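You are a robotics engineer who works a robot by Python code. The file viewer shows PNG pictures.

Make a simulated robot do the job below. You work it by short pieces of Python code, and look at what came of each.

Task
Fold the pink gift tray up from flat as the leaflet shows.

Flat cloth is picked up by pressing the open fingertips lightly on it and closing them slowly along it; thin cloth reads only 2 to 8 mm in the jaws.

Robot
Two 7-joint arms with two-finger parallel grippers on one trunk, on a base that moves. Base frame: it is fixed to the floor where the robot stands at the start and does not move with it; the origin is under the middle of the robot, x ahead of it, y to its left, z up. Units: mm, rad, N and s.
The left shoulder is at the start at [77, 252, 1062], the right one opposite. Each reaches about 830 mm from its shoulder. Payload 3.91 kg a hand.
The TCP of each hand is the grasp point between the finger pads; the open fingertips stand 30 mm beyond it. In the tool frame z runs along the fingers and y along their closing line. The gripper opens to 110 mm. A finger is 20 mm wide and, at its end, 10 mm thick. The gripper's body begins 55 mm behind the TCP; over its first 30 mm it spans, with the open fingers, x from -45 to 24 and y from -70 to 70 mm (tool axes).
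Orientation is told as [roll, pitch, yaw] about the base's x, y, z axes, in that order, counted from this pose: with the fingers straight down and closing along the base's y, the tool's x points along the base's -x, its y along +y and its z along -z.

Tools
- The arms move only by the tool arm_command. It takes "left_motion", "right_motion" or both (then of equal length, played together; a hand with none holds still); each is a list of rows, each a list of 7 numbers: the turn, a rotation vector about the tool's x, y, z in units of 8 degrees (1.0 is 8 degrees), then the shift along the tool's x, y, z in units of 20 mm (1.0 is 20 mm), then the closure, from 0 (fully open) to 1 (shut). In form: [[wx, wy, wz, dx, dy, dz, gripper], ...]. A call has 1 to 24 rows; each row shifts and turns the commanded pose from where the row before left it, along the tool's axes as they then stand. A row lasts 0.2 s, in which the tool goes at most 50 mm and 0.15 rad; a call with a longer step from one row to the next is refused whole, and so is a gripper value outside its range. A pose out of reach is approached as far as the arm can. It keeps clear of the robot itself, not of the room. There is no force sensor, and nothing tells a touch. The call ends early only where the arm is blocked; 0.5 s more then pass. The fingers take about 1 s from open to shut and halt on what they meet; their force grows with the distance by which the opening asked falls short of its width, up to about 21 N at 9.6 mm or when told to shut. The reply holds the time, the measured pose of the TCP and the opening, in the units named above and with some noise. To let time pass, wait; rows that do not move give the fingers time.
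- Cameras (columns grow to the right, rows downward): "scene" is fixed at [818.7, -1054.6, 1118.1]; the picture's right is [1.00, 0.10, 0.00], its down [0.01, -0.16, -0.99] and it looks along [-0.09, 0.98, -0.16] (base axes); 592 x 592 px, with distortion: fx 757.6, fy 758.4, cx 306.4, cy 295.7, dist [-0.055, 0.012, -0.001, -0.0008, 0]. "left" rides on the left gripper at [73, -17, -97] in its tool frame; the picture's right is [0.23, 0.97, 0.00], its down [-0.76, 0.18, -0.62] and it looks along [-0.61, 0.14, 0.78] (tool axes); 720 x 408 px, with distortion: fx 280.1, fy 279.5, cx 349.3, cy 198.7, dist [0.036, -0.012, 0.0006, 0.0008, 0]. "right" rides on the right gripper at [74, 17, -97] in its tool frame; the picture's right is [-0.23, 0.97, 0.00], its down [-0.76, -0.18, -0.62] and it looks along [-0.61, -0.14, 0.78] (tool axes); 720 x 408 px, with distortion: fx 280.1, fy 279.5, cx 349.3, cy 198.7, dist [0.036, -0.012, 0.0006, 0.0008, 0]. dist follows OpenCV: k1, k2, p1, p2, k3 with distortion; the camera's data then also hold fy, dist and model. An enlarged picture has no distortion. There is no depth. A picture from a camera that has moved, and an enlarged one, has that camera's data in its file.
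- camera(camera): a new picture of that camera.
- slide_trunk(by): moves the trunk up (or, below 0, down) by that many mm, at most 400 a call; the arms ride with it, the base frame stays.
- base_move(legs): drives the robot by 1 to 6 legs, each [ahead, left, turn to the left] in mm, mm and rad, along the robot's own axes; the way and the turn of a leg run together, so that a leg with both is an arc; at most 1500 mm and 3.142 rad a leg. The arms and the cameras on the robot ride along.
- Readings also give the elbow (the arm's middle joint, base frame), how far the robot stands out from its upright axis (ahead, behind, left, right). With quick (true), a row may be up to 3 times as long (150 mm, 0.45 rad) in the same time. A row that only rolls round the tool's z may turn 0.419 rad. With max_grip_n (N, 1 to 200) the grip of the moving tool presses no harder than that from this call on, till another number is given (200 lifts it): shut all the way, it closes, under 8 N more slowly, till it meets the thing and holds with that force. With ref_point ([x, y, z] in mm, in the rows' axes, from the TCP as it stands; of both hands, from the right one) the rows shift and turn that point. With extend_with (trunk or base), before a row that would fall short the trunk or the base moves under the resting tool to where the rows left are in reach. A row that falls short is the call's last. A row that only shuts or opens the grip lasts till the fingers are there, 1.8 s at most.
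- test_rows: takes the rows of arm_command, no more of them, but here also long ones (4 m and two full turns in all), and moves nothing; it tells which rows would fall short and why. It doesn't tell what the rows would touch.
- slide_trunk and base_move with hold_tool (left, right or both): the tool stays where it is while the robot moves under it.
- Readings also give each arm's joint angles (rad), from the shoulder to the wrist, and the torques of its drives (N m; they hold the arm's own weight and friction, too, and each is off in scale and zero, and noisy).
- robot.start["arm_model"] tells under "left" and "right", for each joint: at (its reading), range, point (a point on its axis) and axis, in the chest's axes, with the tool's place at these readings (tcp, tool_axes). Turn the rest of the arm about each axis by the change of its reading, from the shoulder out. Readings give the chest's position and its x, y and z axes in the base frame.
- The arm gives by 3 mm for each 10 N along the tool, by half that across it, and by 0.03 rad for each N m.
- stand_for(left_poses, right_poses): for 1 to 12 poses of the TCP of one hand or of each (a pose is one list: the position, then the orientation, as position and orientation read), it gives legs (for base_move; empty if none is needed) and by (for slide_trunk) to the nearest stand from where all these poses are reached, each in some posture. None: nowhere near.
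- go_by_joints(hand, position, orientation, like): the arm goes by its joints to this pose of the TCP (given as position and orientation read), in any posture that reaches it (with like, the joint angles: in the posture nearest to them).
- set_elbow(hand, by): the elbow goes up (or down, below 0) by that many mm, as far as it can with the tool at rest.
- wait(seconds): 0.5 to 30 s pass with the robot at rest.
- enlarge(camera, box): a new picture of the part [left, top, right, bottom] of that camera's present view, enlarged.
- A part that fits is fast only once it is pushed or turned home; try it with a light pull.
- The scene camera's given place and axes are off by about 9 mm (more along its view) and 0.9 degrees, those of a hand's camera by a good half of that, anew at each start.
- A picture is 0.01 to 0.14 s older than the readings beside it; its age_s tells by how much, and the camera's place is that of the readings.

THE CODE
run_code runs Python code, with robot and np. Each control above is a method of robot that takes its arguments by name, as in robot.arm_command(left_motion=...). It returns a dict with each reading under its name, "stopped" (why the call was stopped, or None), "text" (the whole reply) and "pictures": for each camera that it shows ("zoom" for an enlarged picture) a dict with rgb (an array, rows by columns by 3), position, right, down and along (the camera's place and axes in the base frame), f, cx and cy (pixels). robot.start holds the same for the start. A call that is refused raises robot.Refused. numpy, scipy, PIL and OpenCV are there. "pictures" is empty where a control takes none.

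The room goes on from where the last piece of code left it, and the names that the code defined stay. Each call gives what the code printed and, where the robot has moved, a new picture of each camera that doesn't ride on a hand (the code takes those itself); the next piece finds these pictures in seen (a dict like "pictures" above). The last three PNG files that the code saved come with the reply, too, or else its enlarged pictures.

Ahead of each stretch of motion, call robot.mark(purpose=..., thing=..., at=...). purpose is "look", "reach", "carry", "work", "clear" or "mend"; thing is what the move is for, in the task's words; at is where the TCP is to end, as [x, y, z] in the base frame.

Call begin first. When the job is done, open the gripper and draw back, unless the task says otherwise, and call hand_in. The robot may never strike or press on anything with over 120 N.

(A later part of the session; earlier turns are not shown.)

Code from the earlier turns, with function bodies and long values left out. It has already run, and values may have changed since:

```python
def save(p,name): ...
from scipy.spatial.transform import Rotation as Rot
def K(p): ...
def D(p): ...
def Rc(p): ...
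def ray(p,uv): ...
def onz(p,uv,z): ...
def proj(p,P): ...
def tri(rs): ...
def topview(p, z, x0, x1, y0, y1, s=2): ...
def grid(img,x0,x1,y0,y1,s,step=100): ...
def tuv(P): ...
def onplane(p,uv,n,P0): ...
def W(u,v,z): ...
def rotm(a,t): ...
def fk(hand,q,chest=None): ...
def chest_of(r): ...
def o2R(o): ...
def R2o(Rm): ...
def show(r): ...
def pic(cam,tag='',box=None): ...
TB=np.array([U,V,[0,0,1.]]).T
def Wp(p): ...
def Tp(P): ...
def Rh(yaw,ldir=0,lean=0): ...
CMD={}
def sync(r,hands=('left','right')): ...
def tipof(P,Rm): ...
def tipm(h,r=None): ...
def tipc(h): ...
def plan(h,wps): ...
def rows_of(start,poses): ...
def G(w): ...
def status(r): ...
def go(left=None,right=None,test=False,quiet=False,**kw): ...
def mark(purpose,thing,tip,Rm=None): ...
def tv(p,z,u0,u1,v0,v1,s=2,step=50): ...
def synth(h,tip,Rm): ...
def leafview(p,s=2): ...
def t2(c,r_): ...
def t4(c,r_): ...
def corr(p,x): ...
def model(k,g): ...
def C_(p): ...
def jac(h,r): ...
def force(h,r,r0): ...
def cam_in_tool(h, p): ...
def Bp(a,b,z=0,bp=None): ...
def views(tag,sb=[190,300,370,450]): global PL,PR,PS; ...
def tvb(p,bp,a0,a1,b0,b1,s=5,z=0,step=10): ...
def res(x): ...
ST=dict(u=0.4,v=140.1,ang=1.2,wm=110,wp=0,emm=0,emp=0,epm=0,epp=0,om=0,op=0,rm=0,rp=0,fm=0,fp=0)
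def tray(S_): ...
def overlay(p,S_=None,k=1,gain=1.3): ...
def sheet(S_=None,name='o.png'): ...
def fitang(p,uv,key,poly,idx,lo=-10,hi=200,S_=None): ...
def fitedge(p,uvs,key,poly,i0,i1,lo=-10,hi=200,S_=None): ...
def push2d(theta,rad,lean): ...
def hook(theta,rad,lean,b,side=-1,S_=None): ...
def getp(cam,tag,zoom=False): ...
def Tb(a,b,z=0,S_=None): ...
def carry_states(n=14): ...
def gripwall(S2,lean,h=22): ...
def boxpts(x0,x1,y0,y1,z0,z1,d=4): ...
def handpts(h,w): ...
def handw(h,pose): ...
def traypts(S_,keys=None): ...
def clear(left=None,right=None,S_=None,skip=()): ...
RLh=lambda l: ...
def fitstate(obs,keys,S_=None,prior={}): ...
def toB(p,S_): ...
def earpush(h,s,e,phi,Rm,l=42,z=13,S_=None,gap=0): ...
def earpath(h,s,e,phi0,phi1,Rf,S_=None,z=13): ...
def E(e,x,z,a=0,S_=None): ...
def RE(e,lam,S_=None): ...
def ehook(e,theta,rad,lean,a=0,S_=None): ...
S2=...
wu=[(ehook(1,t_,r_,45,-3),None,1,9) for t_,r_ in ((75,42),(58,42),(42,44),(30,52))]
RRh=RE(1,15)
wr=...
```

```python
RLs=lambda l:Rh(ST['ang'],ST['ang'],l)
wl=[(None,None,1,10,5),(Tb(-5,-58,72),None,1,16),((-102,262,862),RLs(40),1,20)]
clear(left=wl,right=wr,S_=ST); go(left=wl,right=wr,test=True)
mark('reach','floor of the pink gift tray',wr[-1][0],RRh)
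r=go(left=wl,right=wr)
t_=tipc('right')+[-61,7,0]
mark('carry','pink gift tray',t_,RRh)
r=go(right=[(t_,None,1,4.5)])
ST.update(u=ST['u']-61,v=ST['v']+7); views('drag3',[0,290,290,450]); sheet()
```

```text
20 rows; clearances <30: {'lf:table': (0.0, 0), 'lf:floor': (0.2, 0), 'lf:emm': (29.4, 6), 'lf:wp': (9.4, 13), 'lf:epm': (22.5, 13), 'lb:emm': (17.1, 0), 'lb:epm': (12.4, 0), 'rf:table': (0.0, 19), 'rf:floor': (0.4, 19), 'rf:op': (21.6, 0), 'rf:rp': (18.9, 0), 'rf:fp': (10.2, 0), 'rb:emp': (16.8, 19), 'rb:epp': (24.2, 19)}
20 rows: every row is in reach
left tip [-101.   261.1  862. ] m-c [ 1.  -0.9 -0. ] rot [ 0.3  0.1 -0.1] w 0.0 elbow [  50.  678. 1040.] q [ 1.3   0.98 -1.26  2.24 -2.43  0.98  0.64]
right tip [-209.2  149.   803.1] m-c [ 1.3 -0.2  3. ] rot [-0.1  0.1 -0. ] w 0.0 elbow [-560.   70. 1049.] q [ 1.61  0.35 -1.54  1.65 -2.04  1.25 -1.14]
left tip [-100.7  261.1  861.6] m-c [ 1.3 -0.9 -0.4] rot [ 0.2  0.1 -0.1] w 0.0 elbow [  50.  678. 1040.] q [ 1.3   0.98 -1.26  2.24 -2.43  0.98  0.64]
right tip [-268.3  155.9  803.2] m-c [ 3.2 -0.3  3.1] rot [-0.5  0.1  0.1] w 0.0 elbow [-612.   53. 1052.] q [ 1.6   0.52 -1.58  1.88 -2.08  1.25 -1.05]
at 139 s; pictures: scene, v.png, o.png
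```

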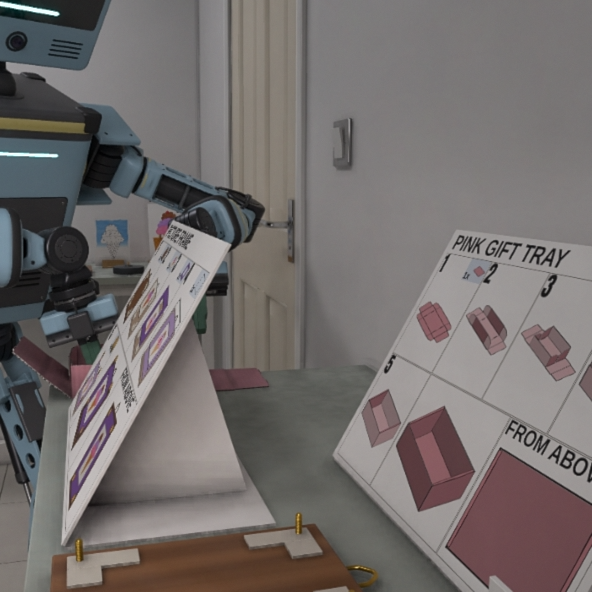

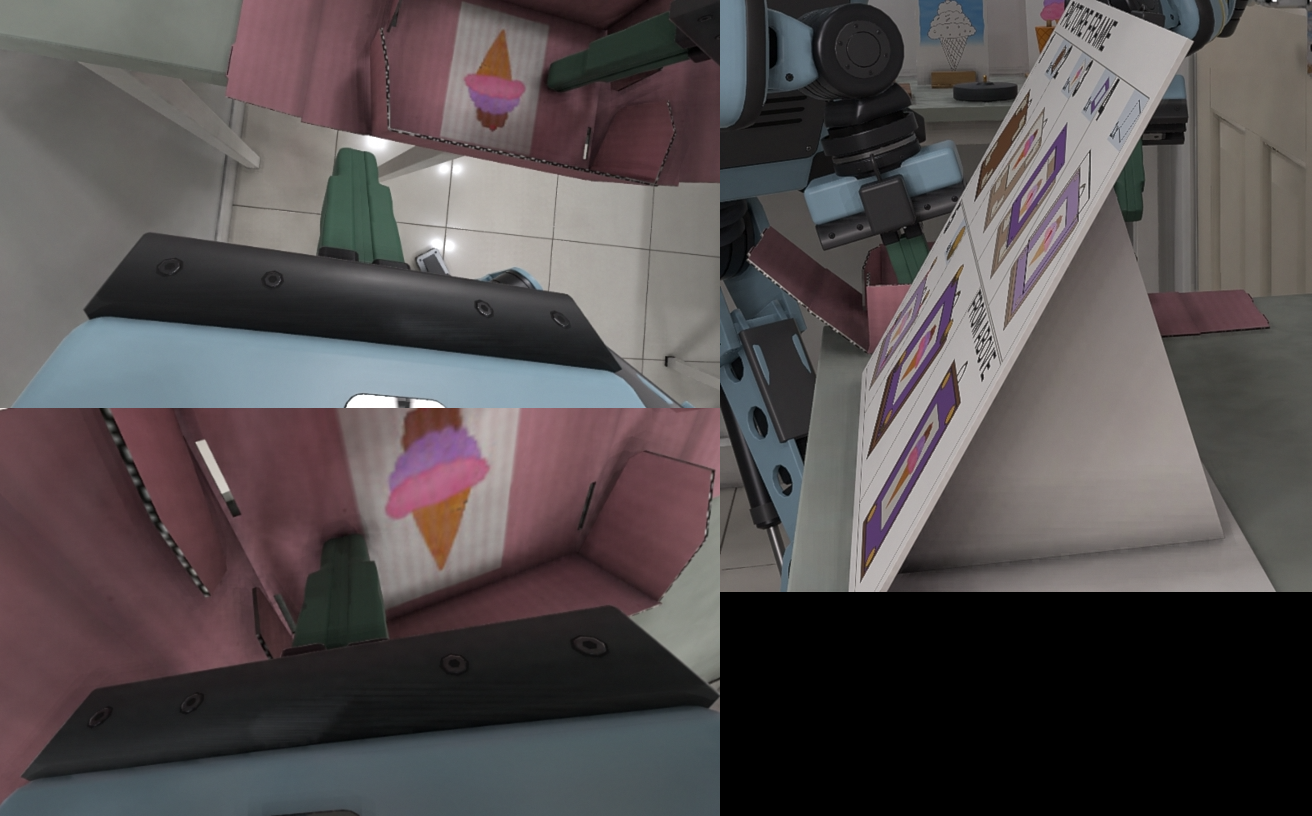

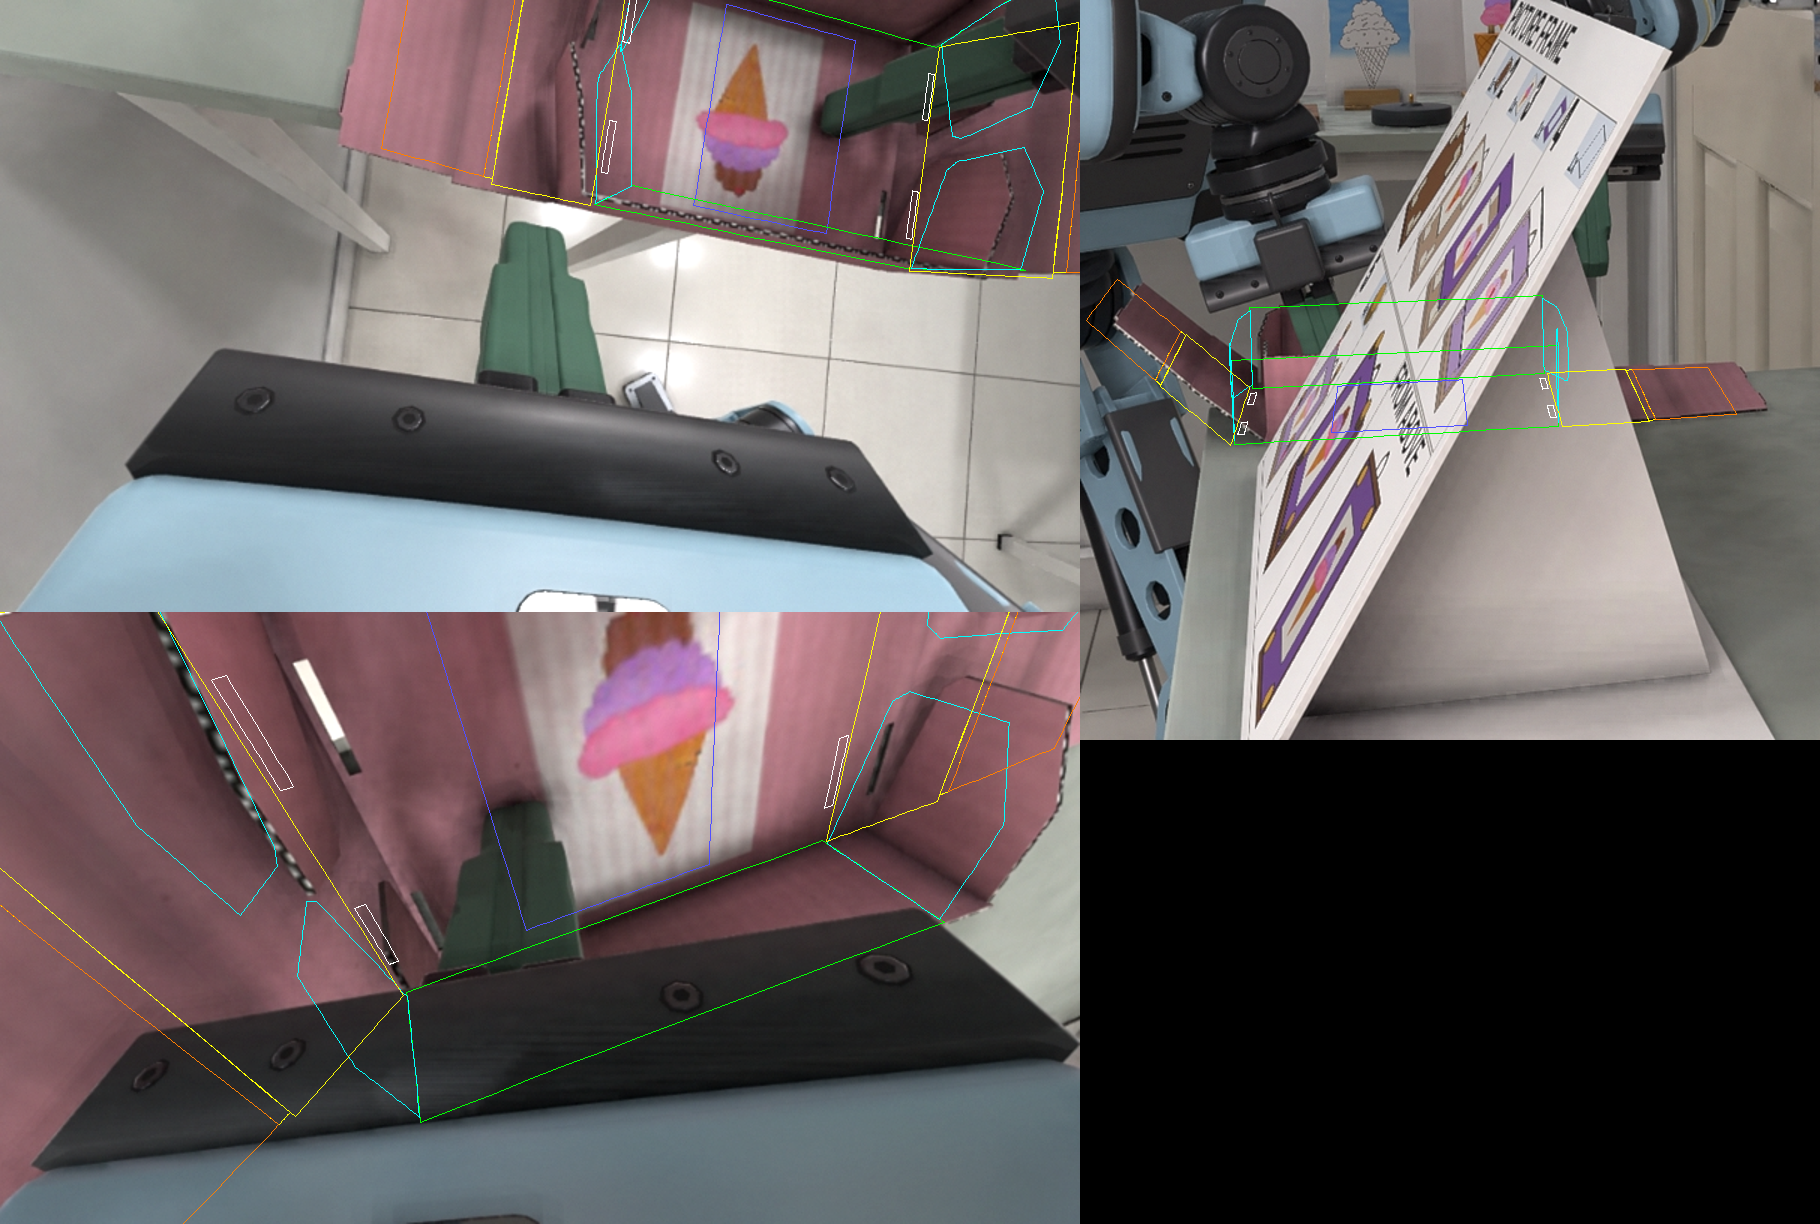

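```python
SR=fitstate([(PR,(501,566-408),(-55.7,-39.5)),(PR,(595,482-408),(-21.1,-90.9)),(PR,(581,529-408),(-48.7,-90.9)),(PR,(201,440-408),(48.7,90.9)),(PR,(235,516-408),(21.1,90.9)),(PR,(276,595-408),(-21.1,90.9))],['u','v','ang','dz'],ST,prior={'dz':(0,1)})
SL=fitstate([(PL,(463,2),(-55.7,-39.5)),(PL,(550,27),(-55.7,39.5)),(PL,(226,96),(60.8,-202)),(PL,(301,122),(66.7,-147.3)),(PL,(588,128),(21.1,90.9)),(PL,(585,159),(48.7,90.9)),(PL,(390,131),('wp',3)),(PL,(656,183),('wp',2))],['u','v','ang','dz','wp'],SR,prior={'dz':(0,1)})
SL=fitstate([(PR,(659,603-408),('wm',3)),(PR,(714,470-408),('emm',3)),(PL,(382,28),('epm',3))],['wm','emm','epm'],dict(SR,wp=SL['wp']))|{k:SL[k] for k in ('u','v','ang')}
print('edge',Tp(onz(C_(PL),(228,75),800)).round(1),Tp(onz(C_(PL),(228,84),800)).round(1))
sheet(SL)
```

```text
{'u': -216.3, 'v': 164.1, 'ang': 87.2, 'dz': 0.6} res [ 0.3  1.2 -0.5 -0.3  0.  -0.1 -1.6  0.8  1.7 -0.9  0.4 -0.8  0.6]
{'u': -216.6, 'v': 169.1, 'ang': 86.9, 'dz': -1.0, 'wp': 80.3} res [-1.2 -0.4 -1.2 -0.8  0.4  1.1  0.9 -0.2  1.3 -0.4 -0.1  0.2 -0.5 -1.9
  0.5  2.3 -1. ]
{'wm': 81.4, 'emm': 87.0, 'epm': 76.7} res [ 3.7  1.5  0.2  0.7  0.  -8.4]
edge [-10.4 202.4 800. ] [-11.1 208.9 800. ]
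at 139 s; pictures: o.png
```

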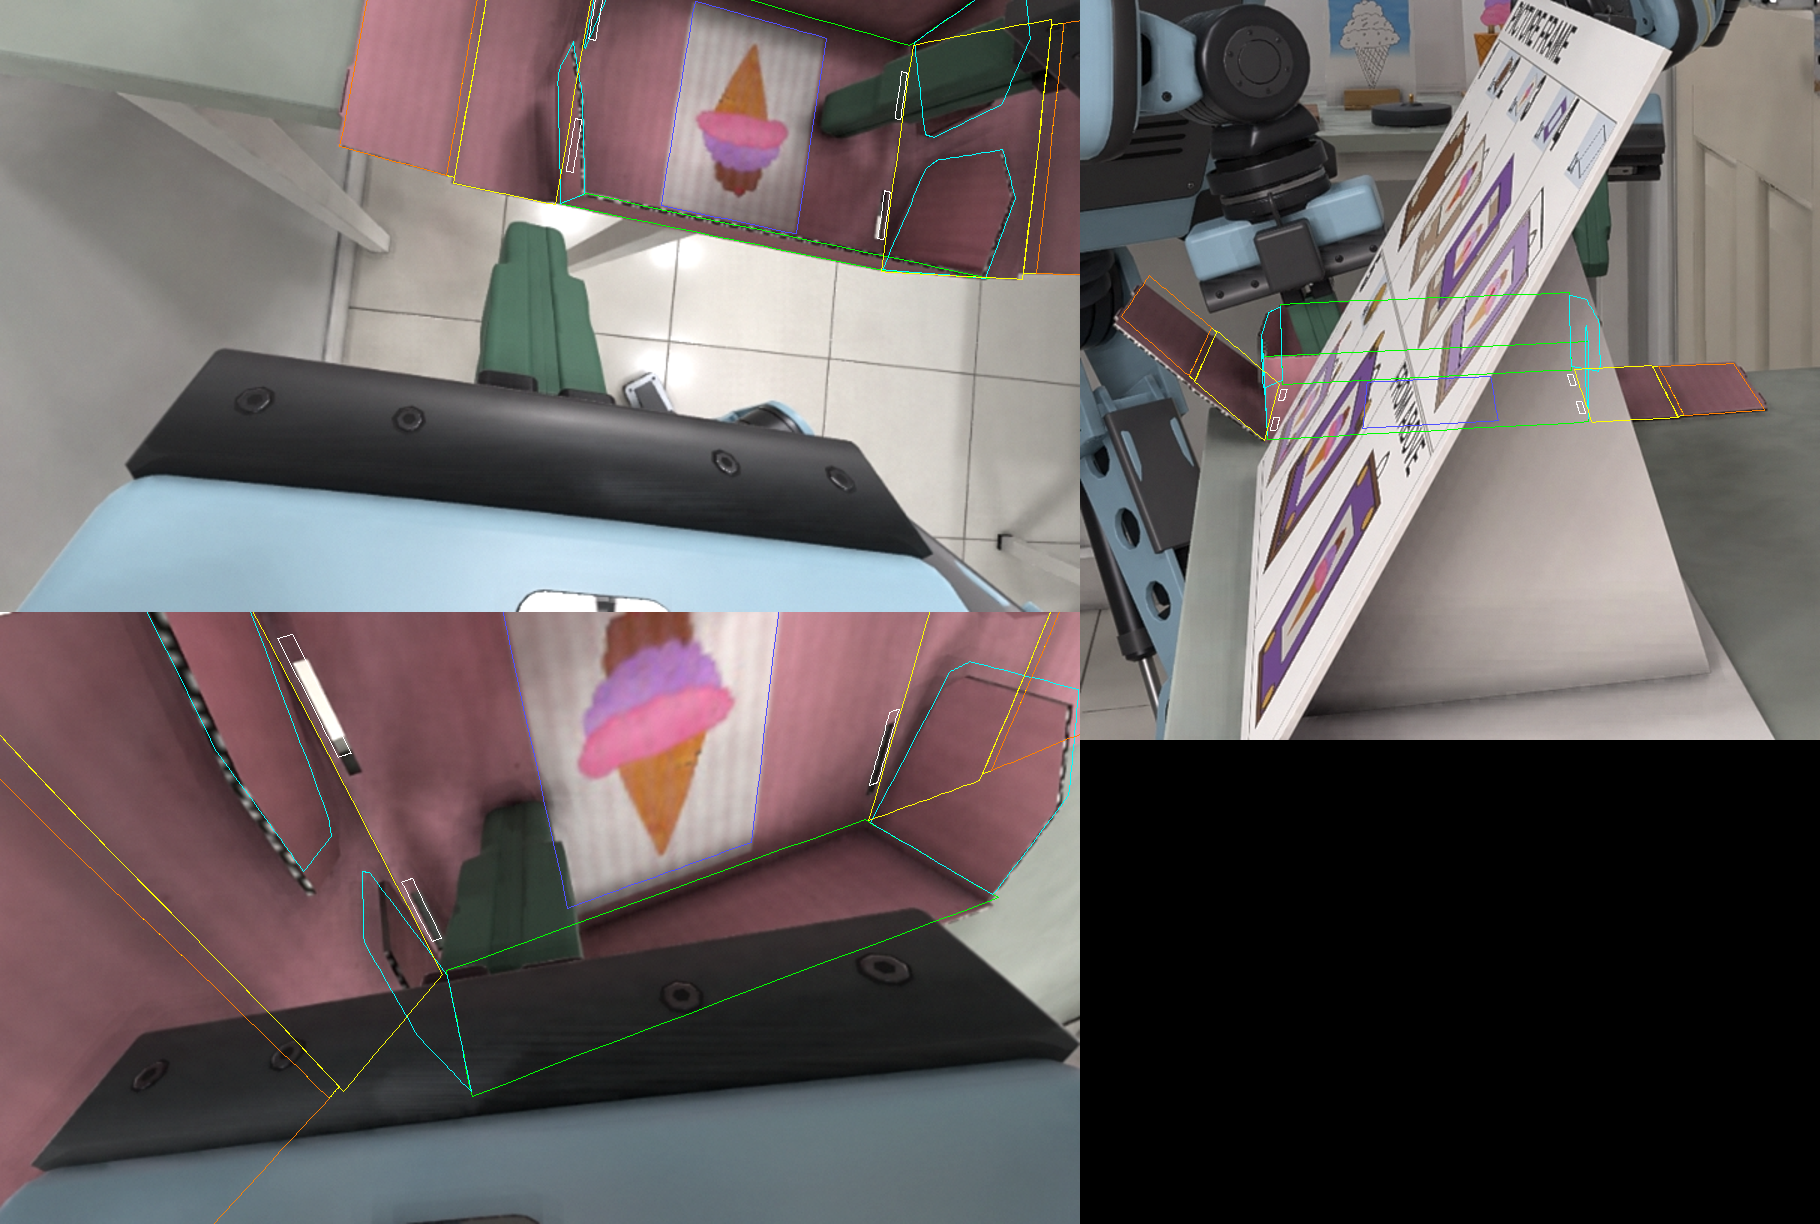

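```python
ST.update(u=-216.5,v=164.5,ang=87.1,wm=81.4,wp=81,epm=77,emm=87,emp=85,op=43,dz=0)
SL=dict(ST,v=168.5)
def Bax(S_):  # columns: a,b,z axes in table coords
    return Rot.from_euler('z',S_['ang'],degrees=True).as_matrix()
def sidehook(theta,Rm,a_tip,r_=43,S_=None,e=-1,gap=0):
    S_=S_ or ST; M=Bax(S_); t=np.radians(theta)
    rr=M@np.array([0,e*np.cos(t),np.sin(t)]); n=M@np.array([0,-e*np.sin(t),np.cos(t)]); aa=M[:,0]
    o=E(e,0,0,0,S_); F=(handpts('left',0)[0]-[0,0,30])@(TB.T@Rm).T
    tip=o+r_*rr+a_tip*aa; Q=tip+F-o; sel=Q@aa<66.7
    return tip-n*((Q[sel]@n).max()+1+gap)
Rs=Rh(ST['ang'],ST['ang'],48)
h0=sidehook(0,Rs,58,43,SL,gap=6)
wa=[(h0+Bax(SL)@[24,0,45],Rs,1,20),(h0+Bax(SL)@[18,0,8],None,1,15),(h0,None,1,10)]
wu=[(sidehook(t_,Rs,58,43,SL),None,1,8) for t_ in (5,20,35,50,65,78,89)]
for w in wa+wu: print(toB(w[0],SL).round(1),end=' ')
clear(left=wa,S_=SL); clear(left=wa+wu,S_=SL,skip=('om','rm','fm')); go(left=wa+wu,test=True)
for w,t_ in zip(wu,(5,20,35,50,65,78,89)):
    tp=traypts(dict(SL,om=t_),('om','fm','rm')); f,b=handw('left',(Wp(w[0])-30*Rs[:,2],Rs,1))
    print(t_,[round(float(min(t.query(X)[0].min() for t in tp.values())),1) for X in (f,b)],end='; ')
```

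```text
[  82. -138.   17.] [  76. -138.  -20.] [  58. -138.  -28.] [  58.  -139.7  -19. ] [  58.  -143.4   -8.2] [  58.  -143.5    4.7] [  58.  -139.1   18.1] [  58.  -130.    30.1] [  58.  -118.6   38. ] [  58.  -107.1   41.8] 8 rows; clearances <30: {'lf:table': (13.3, 7), 'lf:floor': (28.5, 7), 'lf:wp': (20.3, 0), 'lf:epm': (20.7, 0), 'lf:om': (4.6, 7), 'lf:rm': (6.3, 7), 'lf:fm': (6.3, 7), 'rf:table': (0.0, 0), 'rf:floor': (0.6, 0), 'rf:emp': (13.0, 0), 'rf:epp': (23.8, 0), 'rf:op': (25.9, 0), 'rb:emp': (21.5, 0), 'rb:epp': (28.2, 0), 'rb:rp': (29.7, 0), 'rb:fp': (26.7, 0)}
22 rows; clearances <30: {'lf:table': (13.1, 10), 'lf:floor': (28.5, 7), 'lf:wp': (4.2, 21), 'lf:epm': (0.8, 21), 'rf:table': (0.0, 0), 'rf:floor': (0.6, 0), 'rf:emp': (13.0, 0), 'rf:epp': (23.8, 0), 'rf:op': (25.9, 0), 'rb:emp': (21.5, 0), 'rb:epp': (28.2, 0), 'rb:rp': (29.7, 0), 'rb:fp': (26.7, 0)}
22 rows: every row is in reach
5 [1.0, 63.5]; 20 [1.0, 54.1]; 35 [1.3, 48.2]; 50 [1.6, 45.9]; 65 [2.0, 45.3]; 78 [1.6, 45.2]; 89 [1.1, 45.6];
at 139 s; pictures: scene
```

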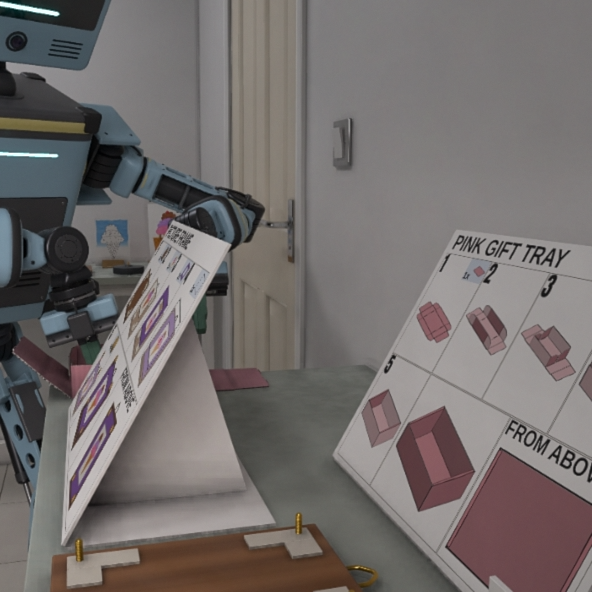

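```python
Rs=Rh(ST['ang']-14,ST['ang']-14,48)
rt=lambda t_:40+8*np.cos(np.radians(t_))-15*np.sin(np.radians(t_))
h0=sidehook(0,Rs,57,rt(0),SL,gap=6)
wa=[(h0+Bax(SL)@[24,-4,45],Rs,1,20),(h0+Bax(SL)@[18,-4,8],None,1,15),(h0,None,1,10)]
TH=(5,20,35,50,65,78,88)
wu=[(sidehook(t_,Rs,57,rt(t_),SL),None,1,8) for t_ in TH]
for w in wa+wu: print(toB(w[0],SL).round(1),end=' ')
clear(left=wa,S_=SL); clear(left=wa+wu,S_=SL,skip=('om','rm','fm')); go(left=wa+wu,test=True)
mark('reach','back end wall of the pink gift tray',h0,Rs)
r=go(left=wa); views('hook4',[150,300,310,460]); sheet(SL)
```

```text
[  81. -147.   12.] [  75. -147.  -25.] [  57. -143.  -33.] [  57.  -143.6  -21.2] [  57.  -142.5   -7.7] [  57.  -138.7    2.8] [  57.  -131.9   11.9] [  57.  -122.7   19. ] [  57.  -113.9   22.6] [  57.  -108.4   23.8] 10 rows; clearances <30: {'lf:table': (9.9, 9), 'lf:wp': (21.3, 0), 'lf:epm': (21.8, 0), 'lf:om': (5.3, 5), 'lf:rm': (6.7, 5), 'lf:fm': (6.2, 5), 'rf:table': (0.0, 0), 'rf:floor': (0.6, 0), 'rf:emp': (13.0, 0), 'rf:epp': (23.8, 0), 'rf:op': (25.9, 0), 'rb:emp': (21.5, 0), 'rb:epp': (28.2, 0), 'rb:rp': (29.7, 0), 'rb:fp': (26.7, 0)}
23 rows; clearances <30: {'lf:table': (9.9, 12), 'lf:floor': (18.2, 22), 'lf:wp': (3.9, 22), 'lf:epm': (0.5, 22), 'rf:table': (0.0, 0), 'rf:floor': (0.6, 0), 'rf:emp': (13.0, 0), 'rf:epp': (23.8, 0), 'rf:op': (25.9, 0), 'rb:emp': (21.5, 0), 'rb:epp': (28.2, 0), 'rb:rp': (29.7, 0), 'rb:fp': (26.7, 0)}
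23 rows: every row is in reach
left tip [-68.6 218.5 768.1] m-c [ 2.2  0.3 -1.5] rot [-0.   0.   0.1] w 0.0 elbow [  45.  659. 1021.] q [ 1.28  0.91 -1.43  1.79 -2.12  0.43  0.03]
right tip [-268.6  155.9  803.2] m-c [ 3.  -0.3  3.1] rot [-0.5  0.1  0.1] w 0.0 elbow [-612.   53. 1052.] q [ 1.6   0.52 -1.58  1.88 -2.08  1.25 -1.05]
at 141 s; pictures: scene, v.png, o.png
```

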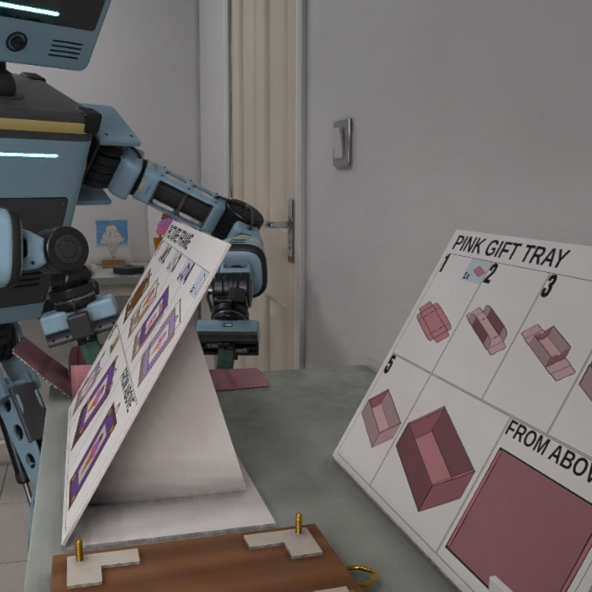

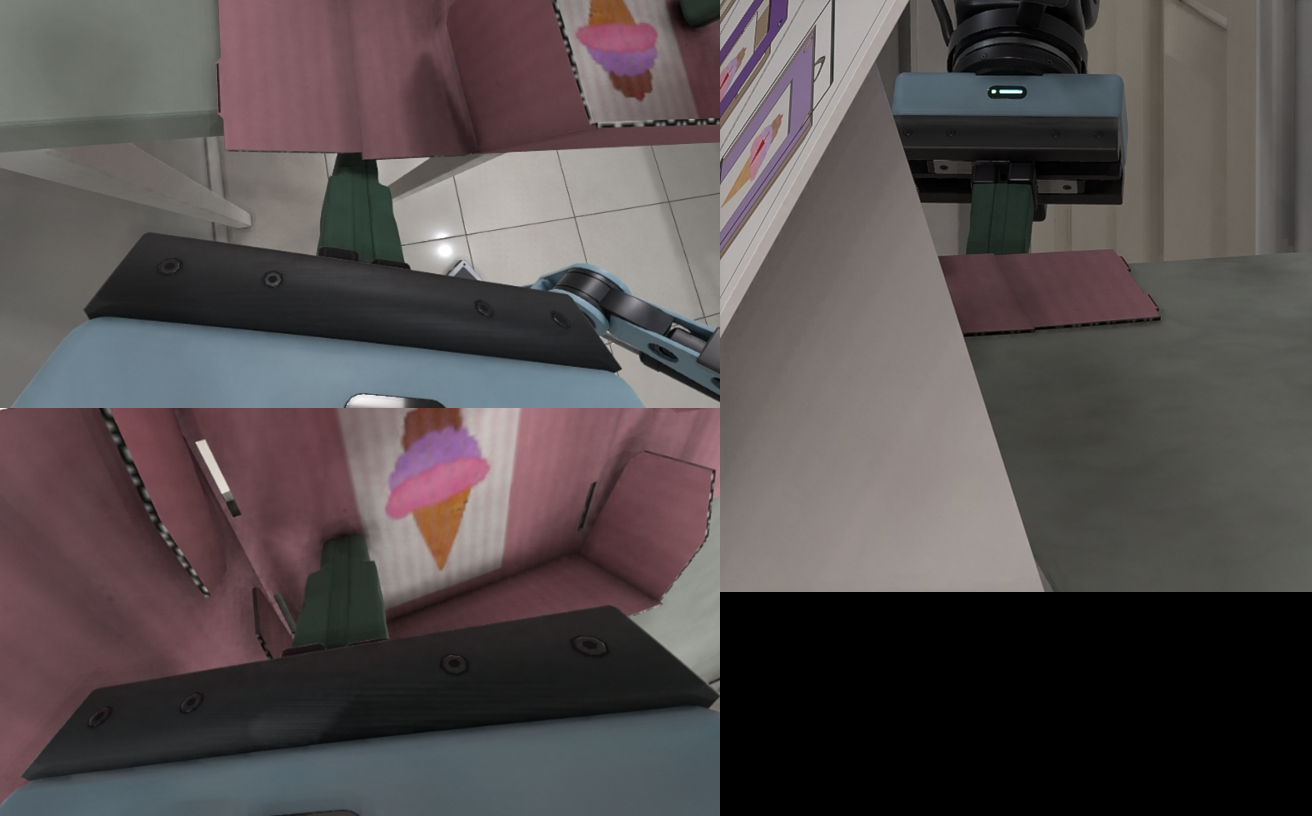

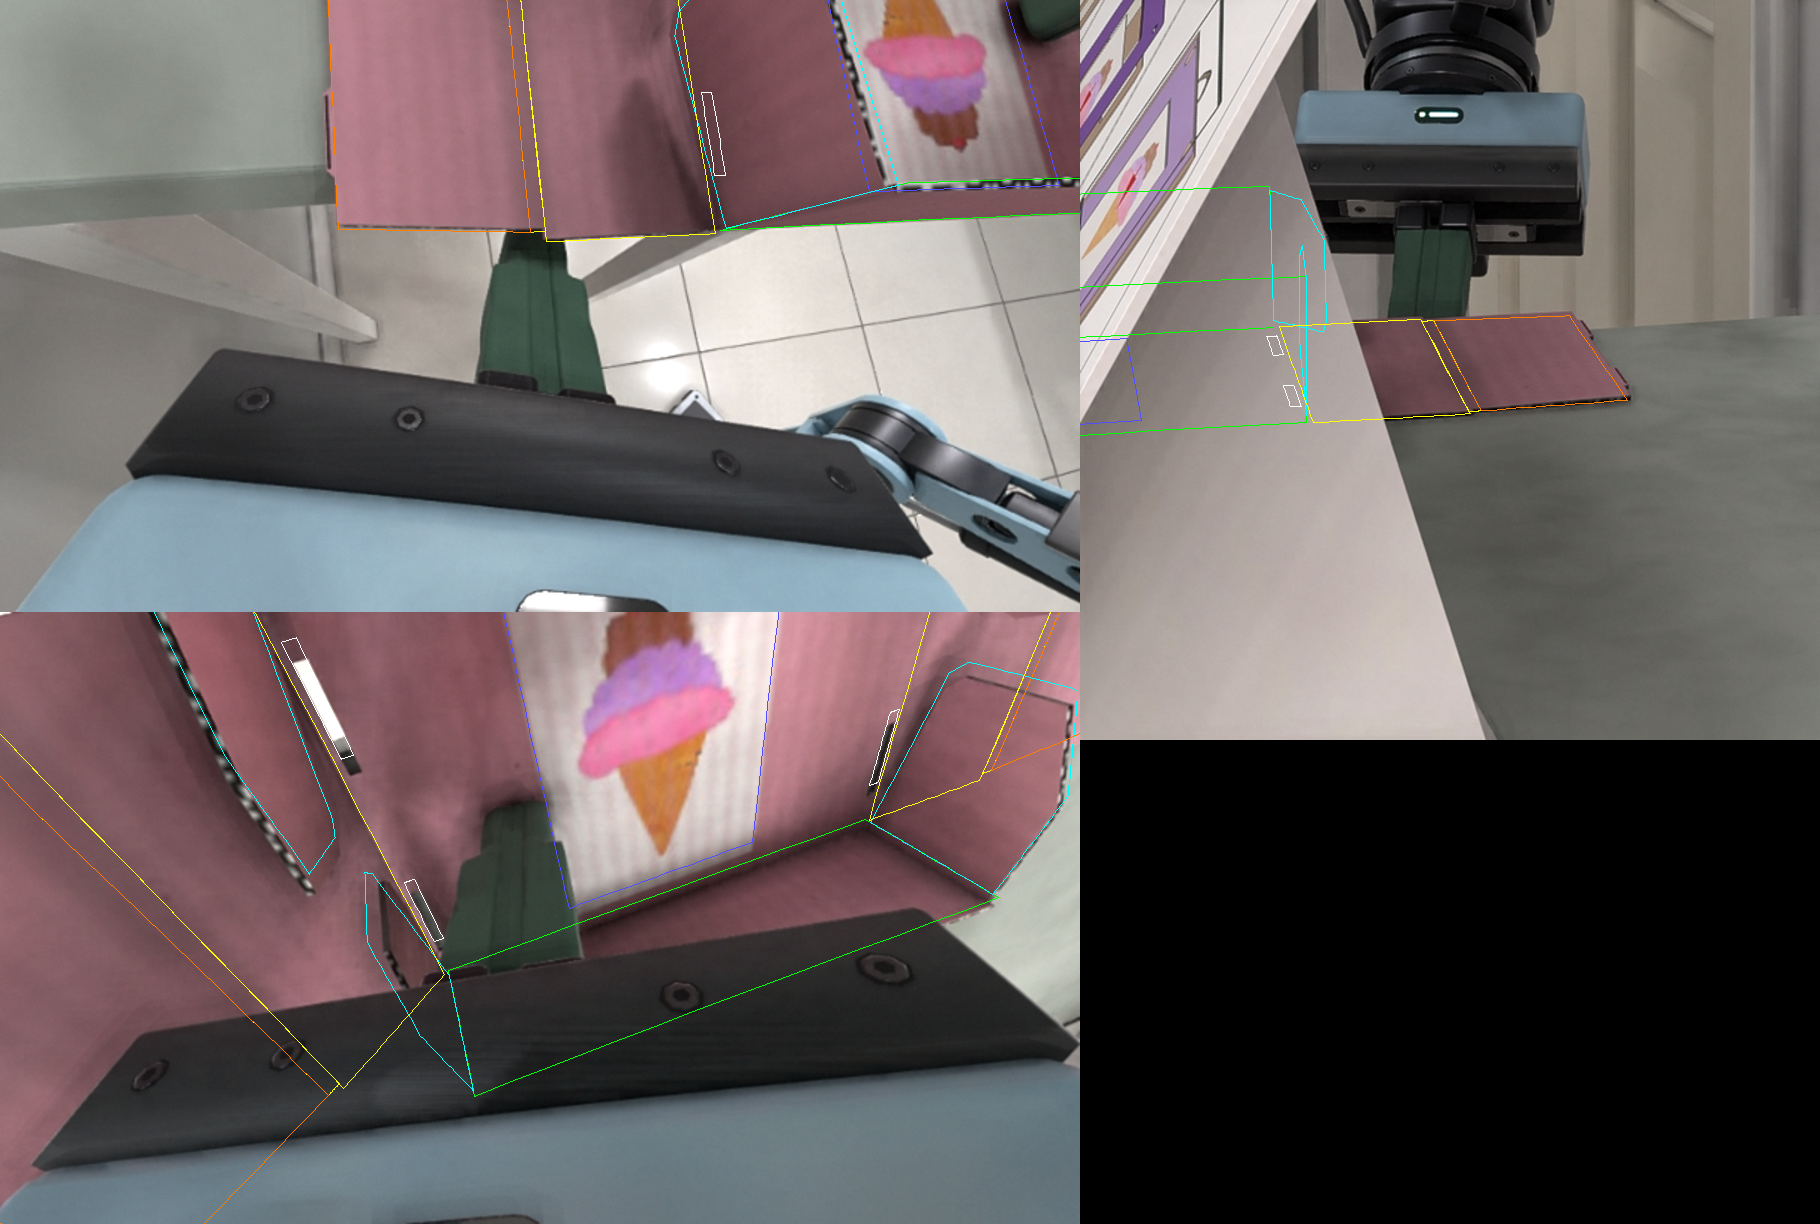

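```python
wu=[(sidehook(t_,Rs,57,rt(t_),SL)+[-2,0,0.5],None,1,8) for t_ in TH]
mark('work','back end wall of the pink gift tray',wu[-1][0],Rs)
r=go(left=wu,right=[(tipc('right')+[1,0,-1.2],None,1,1)]); views('end2',[150,290,310,450]); sheet(dict(ST,om=88))
```

```text
left tip [-101.8  219.5  825.5] m-c [ 5.5 -0.5 -1.4] rot [0.1 0.  0.1] w 0.0 elbow [  48.  662. 1032.] q [ 1.31  0.93 -1.35  2.   -2.26  0.6   0.24]
right tip [-268.5  155.6  802.7] m-c [ 2.1 -0.6  3.8] rot [-0.1 -0.   0.1] w 0.0 elbow [-614.   56. 1052.] q [ 1.6   0.51 -1.58  1.88 -2.08  1.25 -1.05]
at 144 s; pictures: scene, v.png, o.png
```

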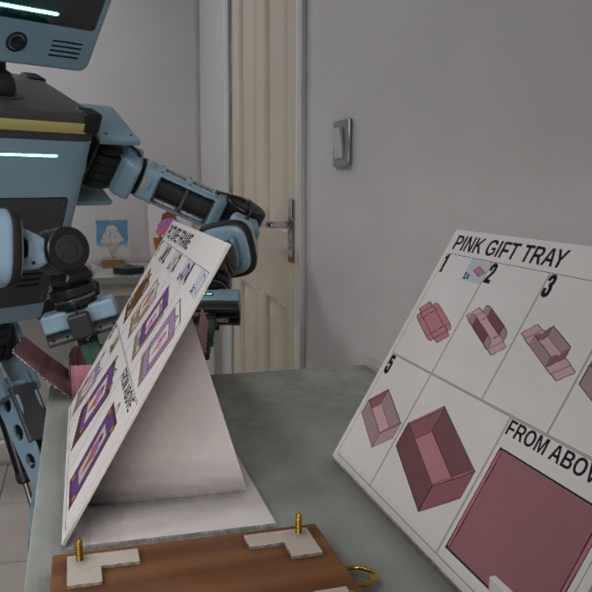

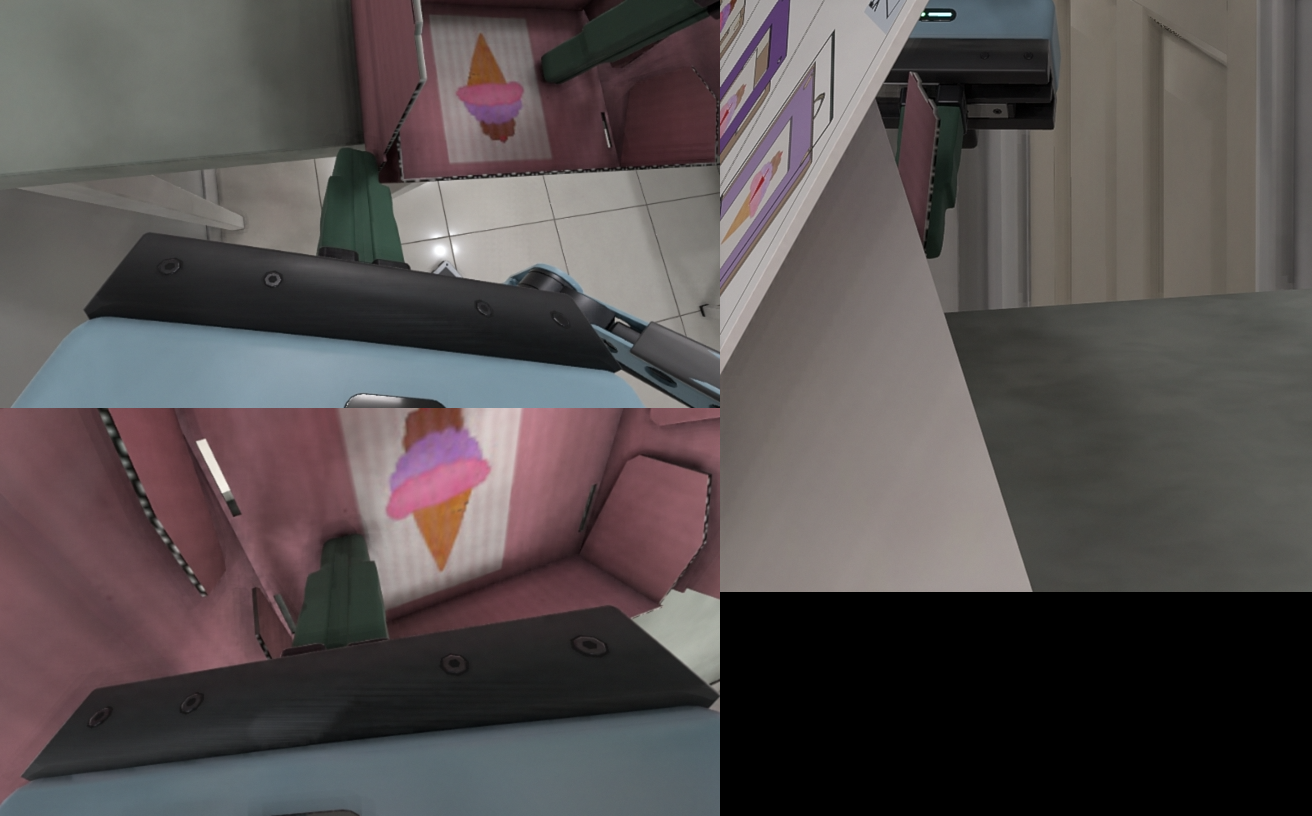

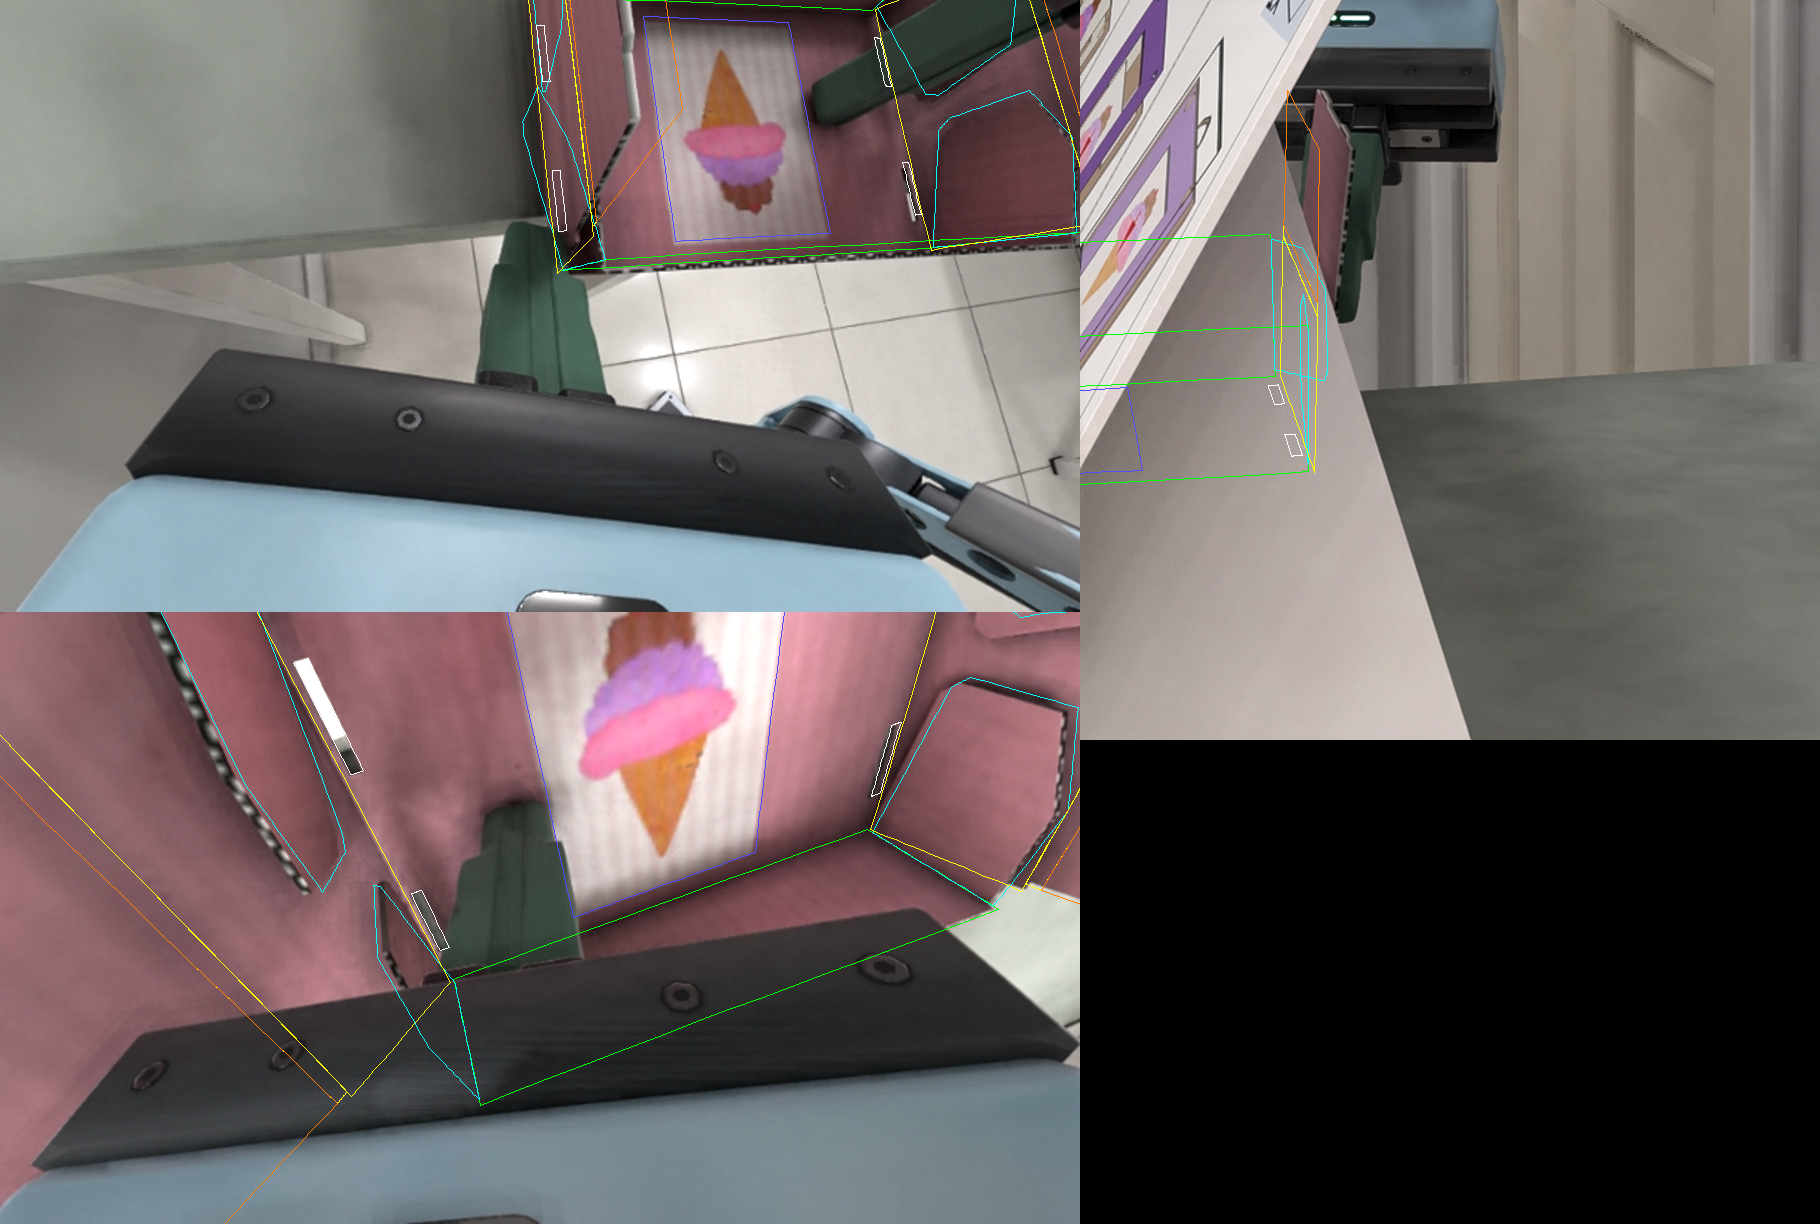

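```python
def Rroll(e,lam,pitch,S_=None):
    S_=S_ or ST; an=S_['ang']; base=Rh(an-180 if e>0 else an,an,pitch)
    aa=TB@Bax(S_)[:,0]
    return Rot.from_rotvec(aa*np.radians(-e*lam)).as_matrix()@base
def fingerpts(sgn):
    # one finger, pad at y=0, tip at z=0, rounded back corner
    P=np.vstack([boxpts(-10,10,0,10,-22,0,2),boxpts(-10,10,0,14.5,-85,-22,3)])
    P=P[~((P[:,1]>7)&(P[:,2]>-3)&(np.hypot(P[:,1]-7,P[:,2]+3)>3.1))]
    return P*[1,sgn,1]
def rollpose(e,th1,beta,lam,pitch,w=None,r2=32,a=-5,S_=None,gap=0,ogap=0):
    S_=S_ or ST; Rm=Rroll(e,lam,pitch,S_); M=Bax(S_)
    T2=np.array([e*M[:,1],M[:,2]])@TB.T@Rm      # tool -> (x,z) of the end plane
    c=np.array([-np.cos(np.radians(lam)),np.sin(np.radians(lam))]); sg=np.sign(T2[:,1]@c)
    Fi=fingerpts(sg)@T2.T; Fo=fingerpts(-sg)@T2.T
    u_=lambda t:np.array([np.cos(np.radians(t)),np.sin(np.radians(t))])
    H=52.3*u_(th1)+4.2*u_(th1+beta/2); f=u_(th1+beta); n=u_(th1+beta+90)
    d=np.array([-np.sin(np.radians(lam)),-np.cos(np.radians(lam))])
    lead=10*np.sin(np.radians(pitch))*d
    k=np.clip((90-(lam+th1+beta-90))/40+0.3,0,1) if beta<100 else 0   # share of the back corner in the contact
    I=H+r2*f-lead-k*8*c
    for _ in range(3):
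        Q=I+Fi-H; sel=(Q@f<50.5)&(Q@f>0); I=I-n*((Q[sel]@n).max()+1+gap)
    no=u_(th1+90)
    def ogapf(w_):
        Q=I-w_*c+Fo; sel=(Q@u_(th1)<52.3); return -((Q[sel]@no).max()+1) if sel.any() else 99
    if w is None:
        ws=np.arange(0,90,0.1); w=ws[np.argmax([ogapf(x)>=ogap for x in ws])]
    tip=I-w/2*c; O=I-w*c
    return E(e,tip[0],tip[1],a,S_),Rm,G(w),dict(w=round(float(w),1),I=(I+lead).round(1).tolist(),O=(O+lead).round(1).tolist(),og=round(float(ogapf(w)),1))
SL=dict(ST,v=167)
for args in [(38,0,45,30,24),(50,8,45,30,32),(62,22,45,30,42),(72,45,45,30,48),(80,68,45,30,48),(86,90,45,30,None),(87,110,35,30,None),(87,130,25,30,None),(88,150,15,30,None),(89,168,6,30,None),(90,180,0,30,None)]:
    t_,Rm,g,info=rollpose(-1,*args,S_=SL); print(args,t_.round(1),info,'wrist',Tp(Wp(t_)-220*Rm[:,2]).round(0))
```

```text
(38, 0, 45, 30, 24) [-28.6 152.5 837.8] {'w': 24.0, 'I': [81.4, 41.1], 'O': [98.4, 24.2], 'og': 99.0} wrist [112. 256. 972.]
(50, 8, 45, 30, 32) [-46.6 153.4 857.6] {'w': 32.0, 'I': [60.5, 63.8], 'O': [83.2, 41.2], 'og': 99.0} wrist [ 94. 256. 992.]
(62, 22, 45, 30, 42) [-68.4 154.5 866.6] {'w': 42.0, 'I': [35.2, 76.3], 'O': [64.9, 46.6], 'og': 99.0} wrist [  72.  258. 1001.]
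(72, 45, 45, 30, 48) [-95.  155.8 866.8] {'w': 48.0, 'I': [6.4, 78.7], 'O': [40.4, 44.7], 'og': 28.9} wrist [  45.  259. 1002.]
(80, 68, 45, 30, 48) [-120.6  157.1  861.3] {'w': 48.0, 'I': [-19.2, 73.1], 'O': [14.7, 39.2], 'og': 6.7} wrist [ 20. 260. 996.]
(86, 90, 45, 30, None) [-149.3  158.6  863.7] {'w': 0.0, 'I': [-31.0, 58.6], 'O': [-31.0, 58.6], 'og': 99.0} wrist [ -9. 262. 998.]
(87, 110, 35, 30, None) [-133.6  157.8  840.3] {'w': 41.1, 'I': [-31.5, 46.4], 'O': [2.2, 22.8], 'og': 0.0} wrist [-19. 262. 996.]
(87, 130, 25, 30, None) [-132.2  157.7  835. ] {'w': 32.4, 'I': [-27.1, 35.7], 'O': [2.2, 22.0], 'og': 0.1} wrist [ -46.  264. 1008.]
(88, 150, 15, 30, None) [-129.7  157.6  830.4] {'w': 22.5, 'I': [-20.0, 26.9], 'O': [1.7, 21.1], 'og': 0.0} wrist [ -75.  265. 1014.]
(89, 168, 6, 30, None) [-126.4  157.4  827.7] {'w': 12.9, 'I': [-11.4, 21.8], 'O': [1.4, 20.5], 'og': 0.0} wrist [-101.  266. 1017.]
(90, 180, 0, 30, None) [-123.9  157.3  826.9] {'w': 6.3, 'I': [-5.2, 20.3], 'O': [1.1, 20.3], 'og': 0.1} wrist [-118.  267. 1017.]
at 144 s; pictures: none, as the robot has not moved
```

```python
import inspect
_old=rollpose
def rollpose(e,th1,beta,lam,pitch,w=None,ogap=0,**kw):
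    if w is None:
        lo,hi=0.,70.
        for w_ in np.arange(70,0,-1.):
            if _old(e,th1,beta,lam,pitch,w_,**kw)[3]['og']<ogap: break
        ws=np.arange(w_,w_+1.01,0.2); w=[x for x in ws if _old(e,th1,beta,lam,pitch,x,**kw)[3]['og']>=ogap][0]
    return _old(e,th1,beta,lam,pitch,w,**kw)
PIT=30
ap=rollpose(-1,36,0,33,PIT,22,S_=SL,gap=4); print(ap[0].round(1),ap[3],Tp(Wp(ap[0])-220*ap[1][:,2]).round(0))
wrel=[(sidehook(t_,Rs,57,rt(t_),SL)+[-1,0,0],None,1,9) for t_ in (70,52,36)]
mid=sidehook(30,Rs,57,70,SL,gap=4); print(toB(mid,SL).round(1))
wa=wrel+[(mid,None,1,14),(ap[0],ap[1],ap[2],14)]
c_=CMD['left']; CMD['left']=plan('left',wrel)[-1]; clear(left=wa[3:],S_=dict(SL,om=38)); CMD['left']=c_
R1=[rollpose(-1,*a_,S_=SL) for a_ in [(48,6,37,PIT,28),(61,21,43,PIT,38),(72,45,45,PIT,47),(80,68,45,PIT,47),(86,90,45,PIT,None)]]
for x in R1: print(x[0].round(1),x[3],Tp(Wp(x[0])-220*x[1][:,2]).round(0))
go(left=wa+[(x[0],x[1],x[2],8) for x in R1],test=True)
```

```text
[-20.7 152.1 832.2] {'w': 22.0, 'I': [89.4, 32.4], 'O': [107.8, 20.4], 'og': 99.0} [ 89. 257. 992.]
[  57.  -168.8   11.2]
9 rows; clearances <30: {'l:roomwall': (28.0, 8), 'lf:table': (10.5, 4), 'lf:om': (3.8, 0), 'lf:rm': (6.9, 0), 'lf:fm': (0.6, 5), 'rf:table': (0.0, 0), 'rf:floor': (0.1, 0), 'rf:emp': (14.0, 0), 'rf:epp': (23.4, 0), 'rf:op': (25.9, 0), 'rb:emp': (19.9, 0), 'rb:epp': (26.4, 0), 'rb:rp': (28.8, 0), 'rb:fp': (26.4, 0)}
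[-42.6 153.2 858.6] {'w': 28.0, 'I': [65.2, 61.5], 'O': [87.6, 44.6], 'og': 99.0} [  78.  257. 1011.]
[-67.  154.4 868.2] {'w': 38.0, 'I': [37.6, 75.9], 'O': [65.4, 50.0], 'og': 99.0} [  68.  258. 1008.]
[-95.3 155.9 867.2] {'w': 47.0, 'I': [6.4, 78.7], 'O': [39.7, 45.4], 'og': 99.0} [  45.  259. 1002.]
[-121.   157.2  861.7] {'w': 47.0, 'I': [-19.2, 73.1], 'O': [14.0, 39.9], 'og': 5.9} [ 19. 260. 996.]
[-132.5  157.7  846.9] {'w': 47.6, 'I': [-31.0, 58.6], 'O': [2.7, 24.9], 'og': -0.0} [  8. 261. 982.]
35 rows: every row is in reach
at 144 s; pictures: scene
```

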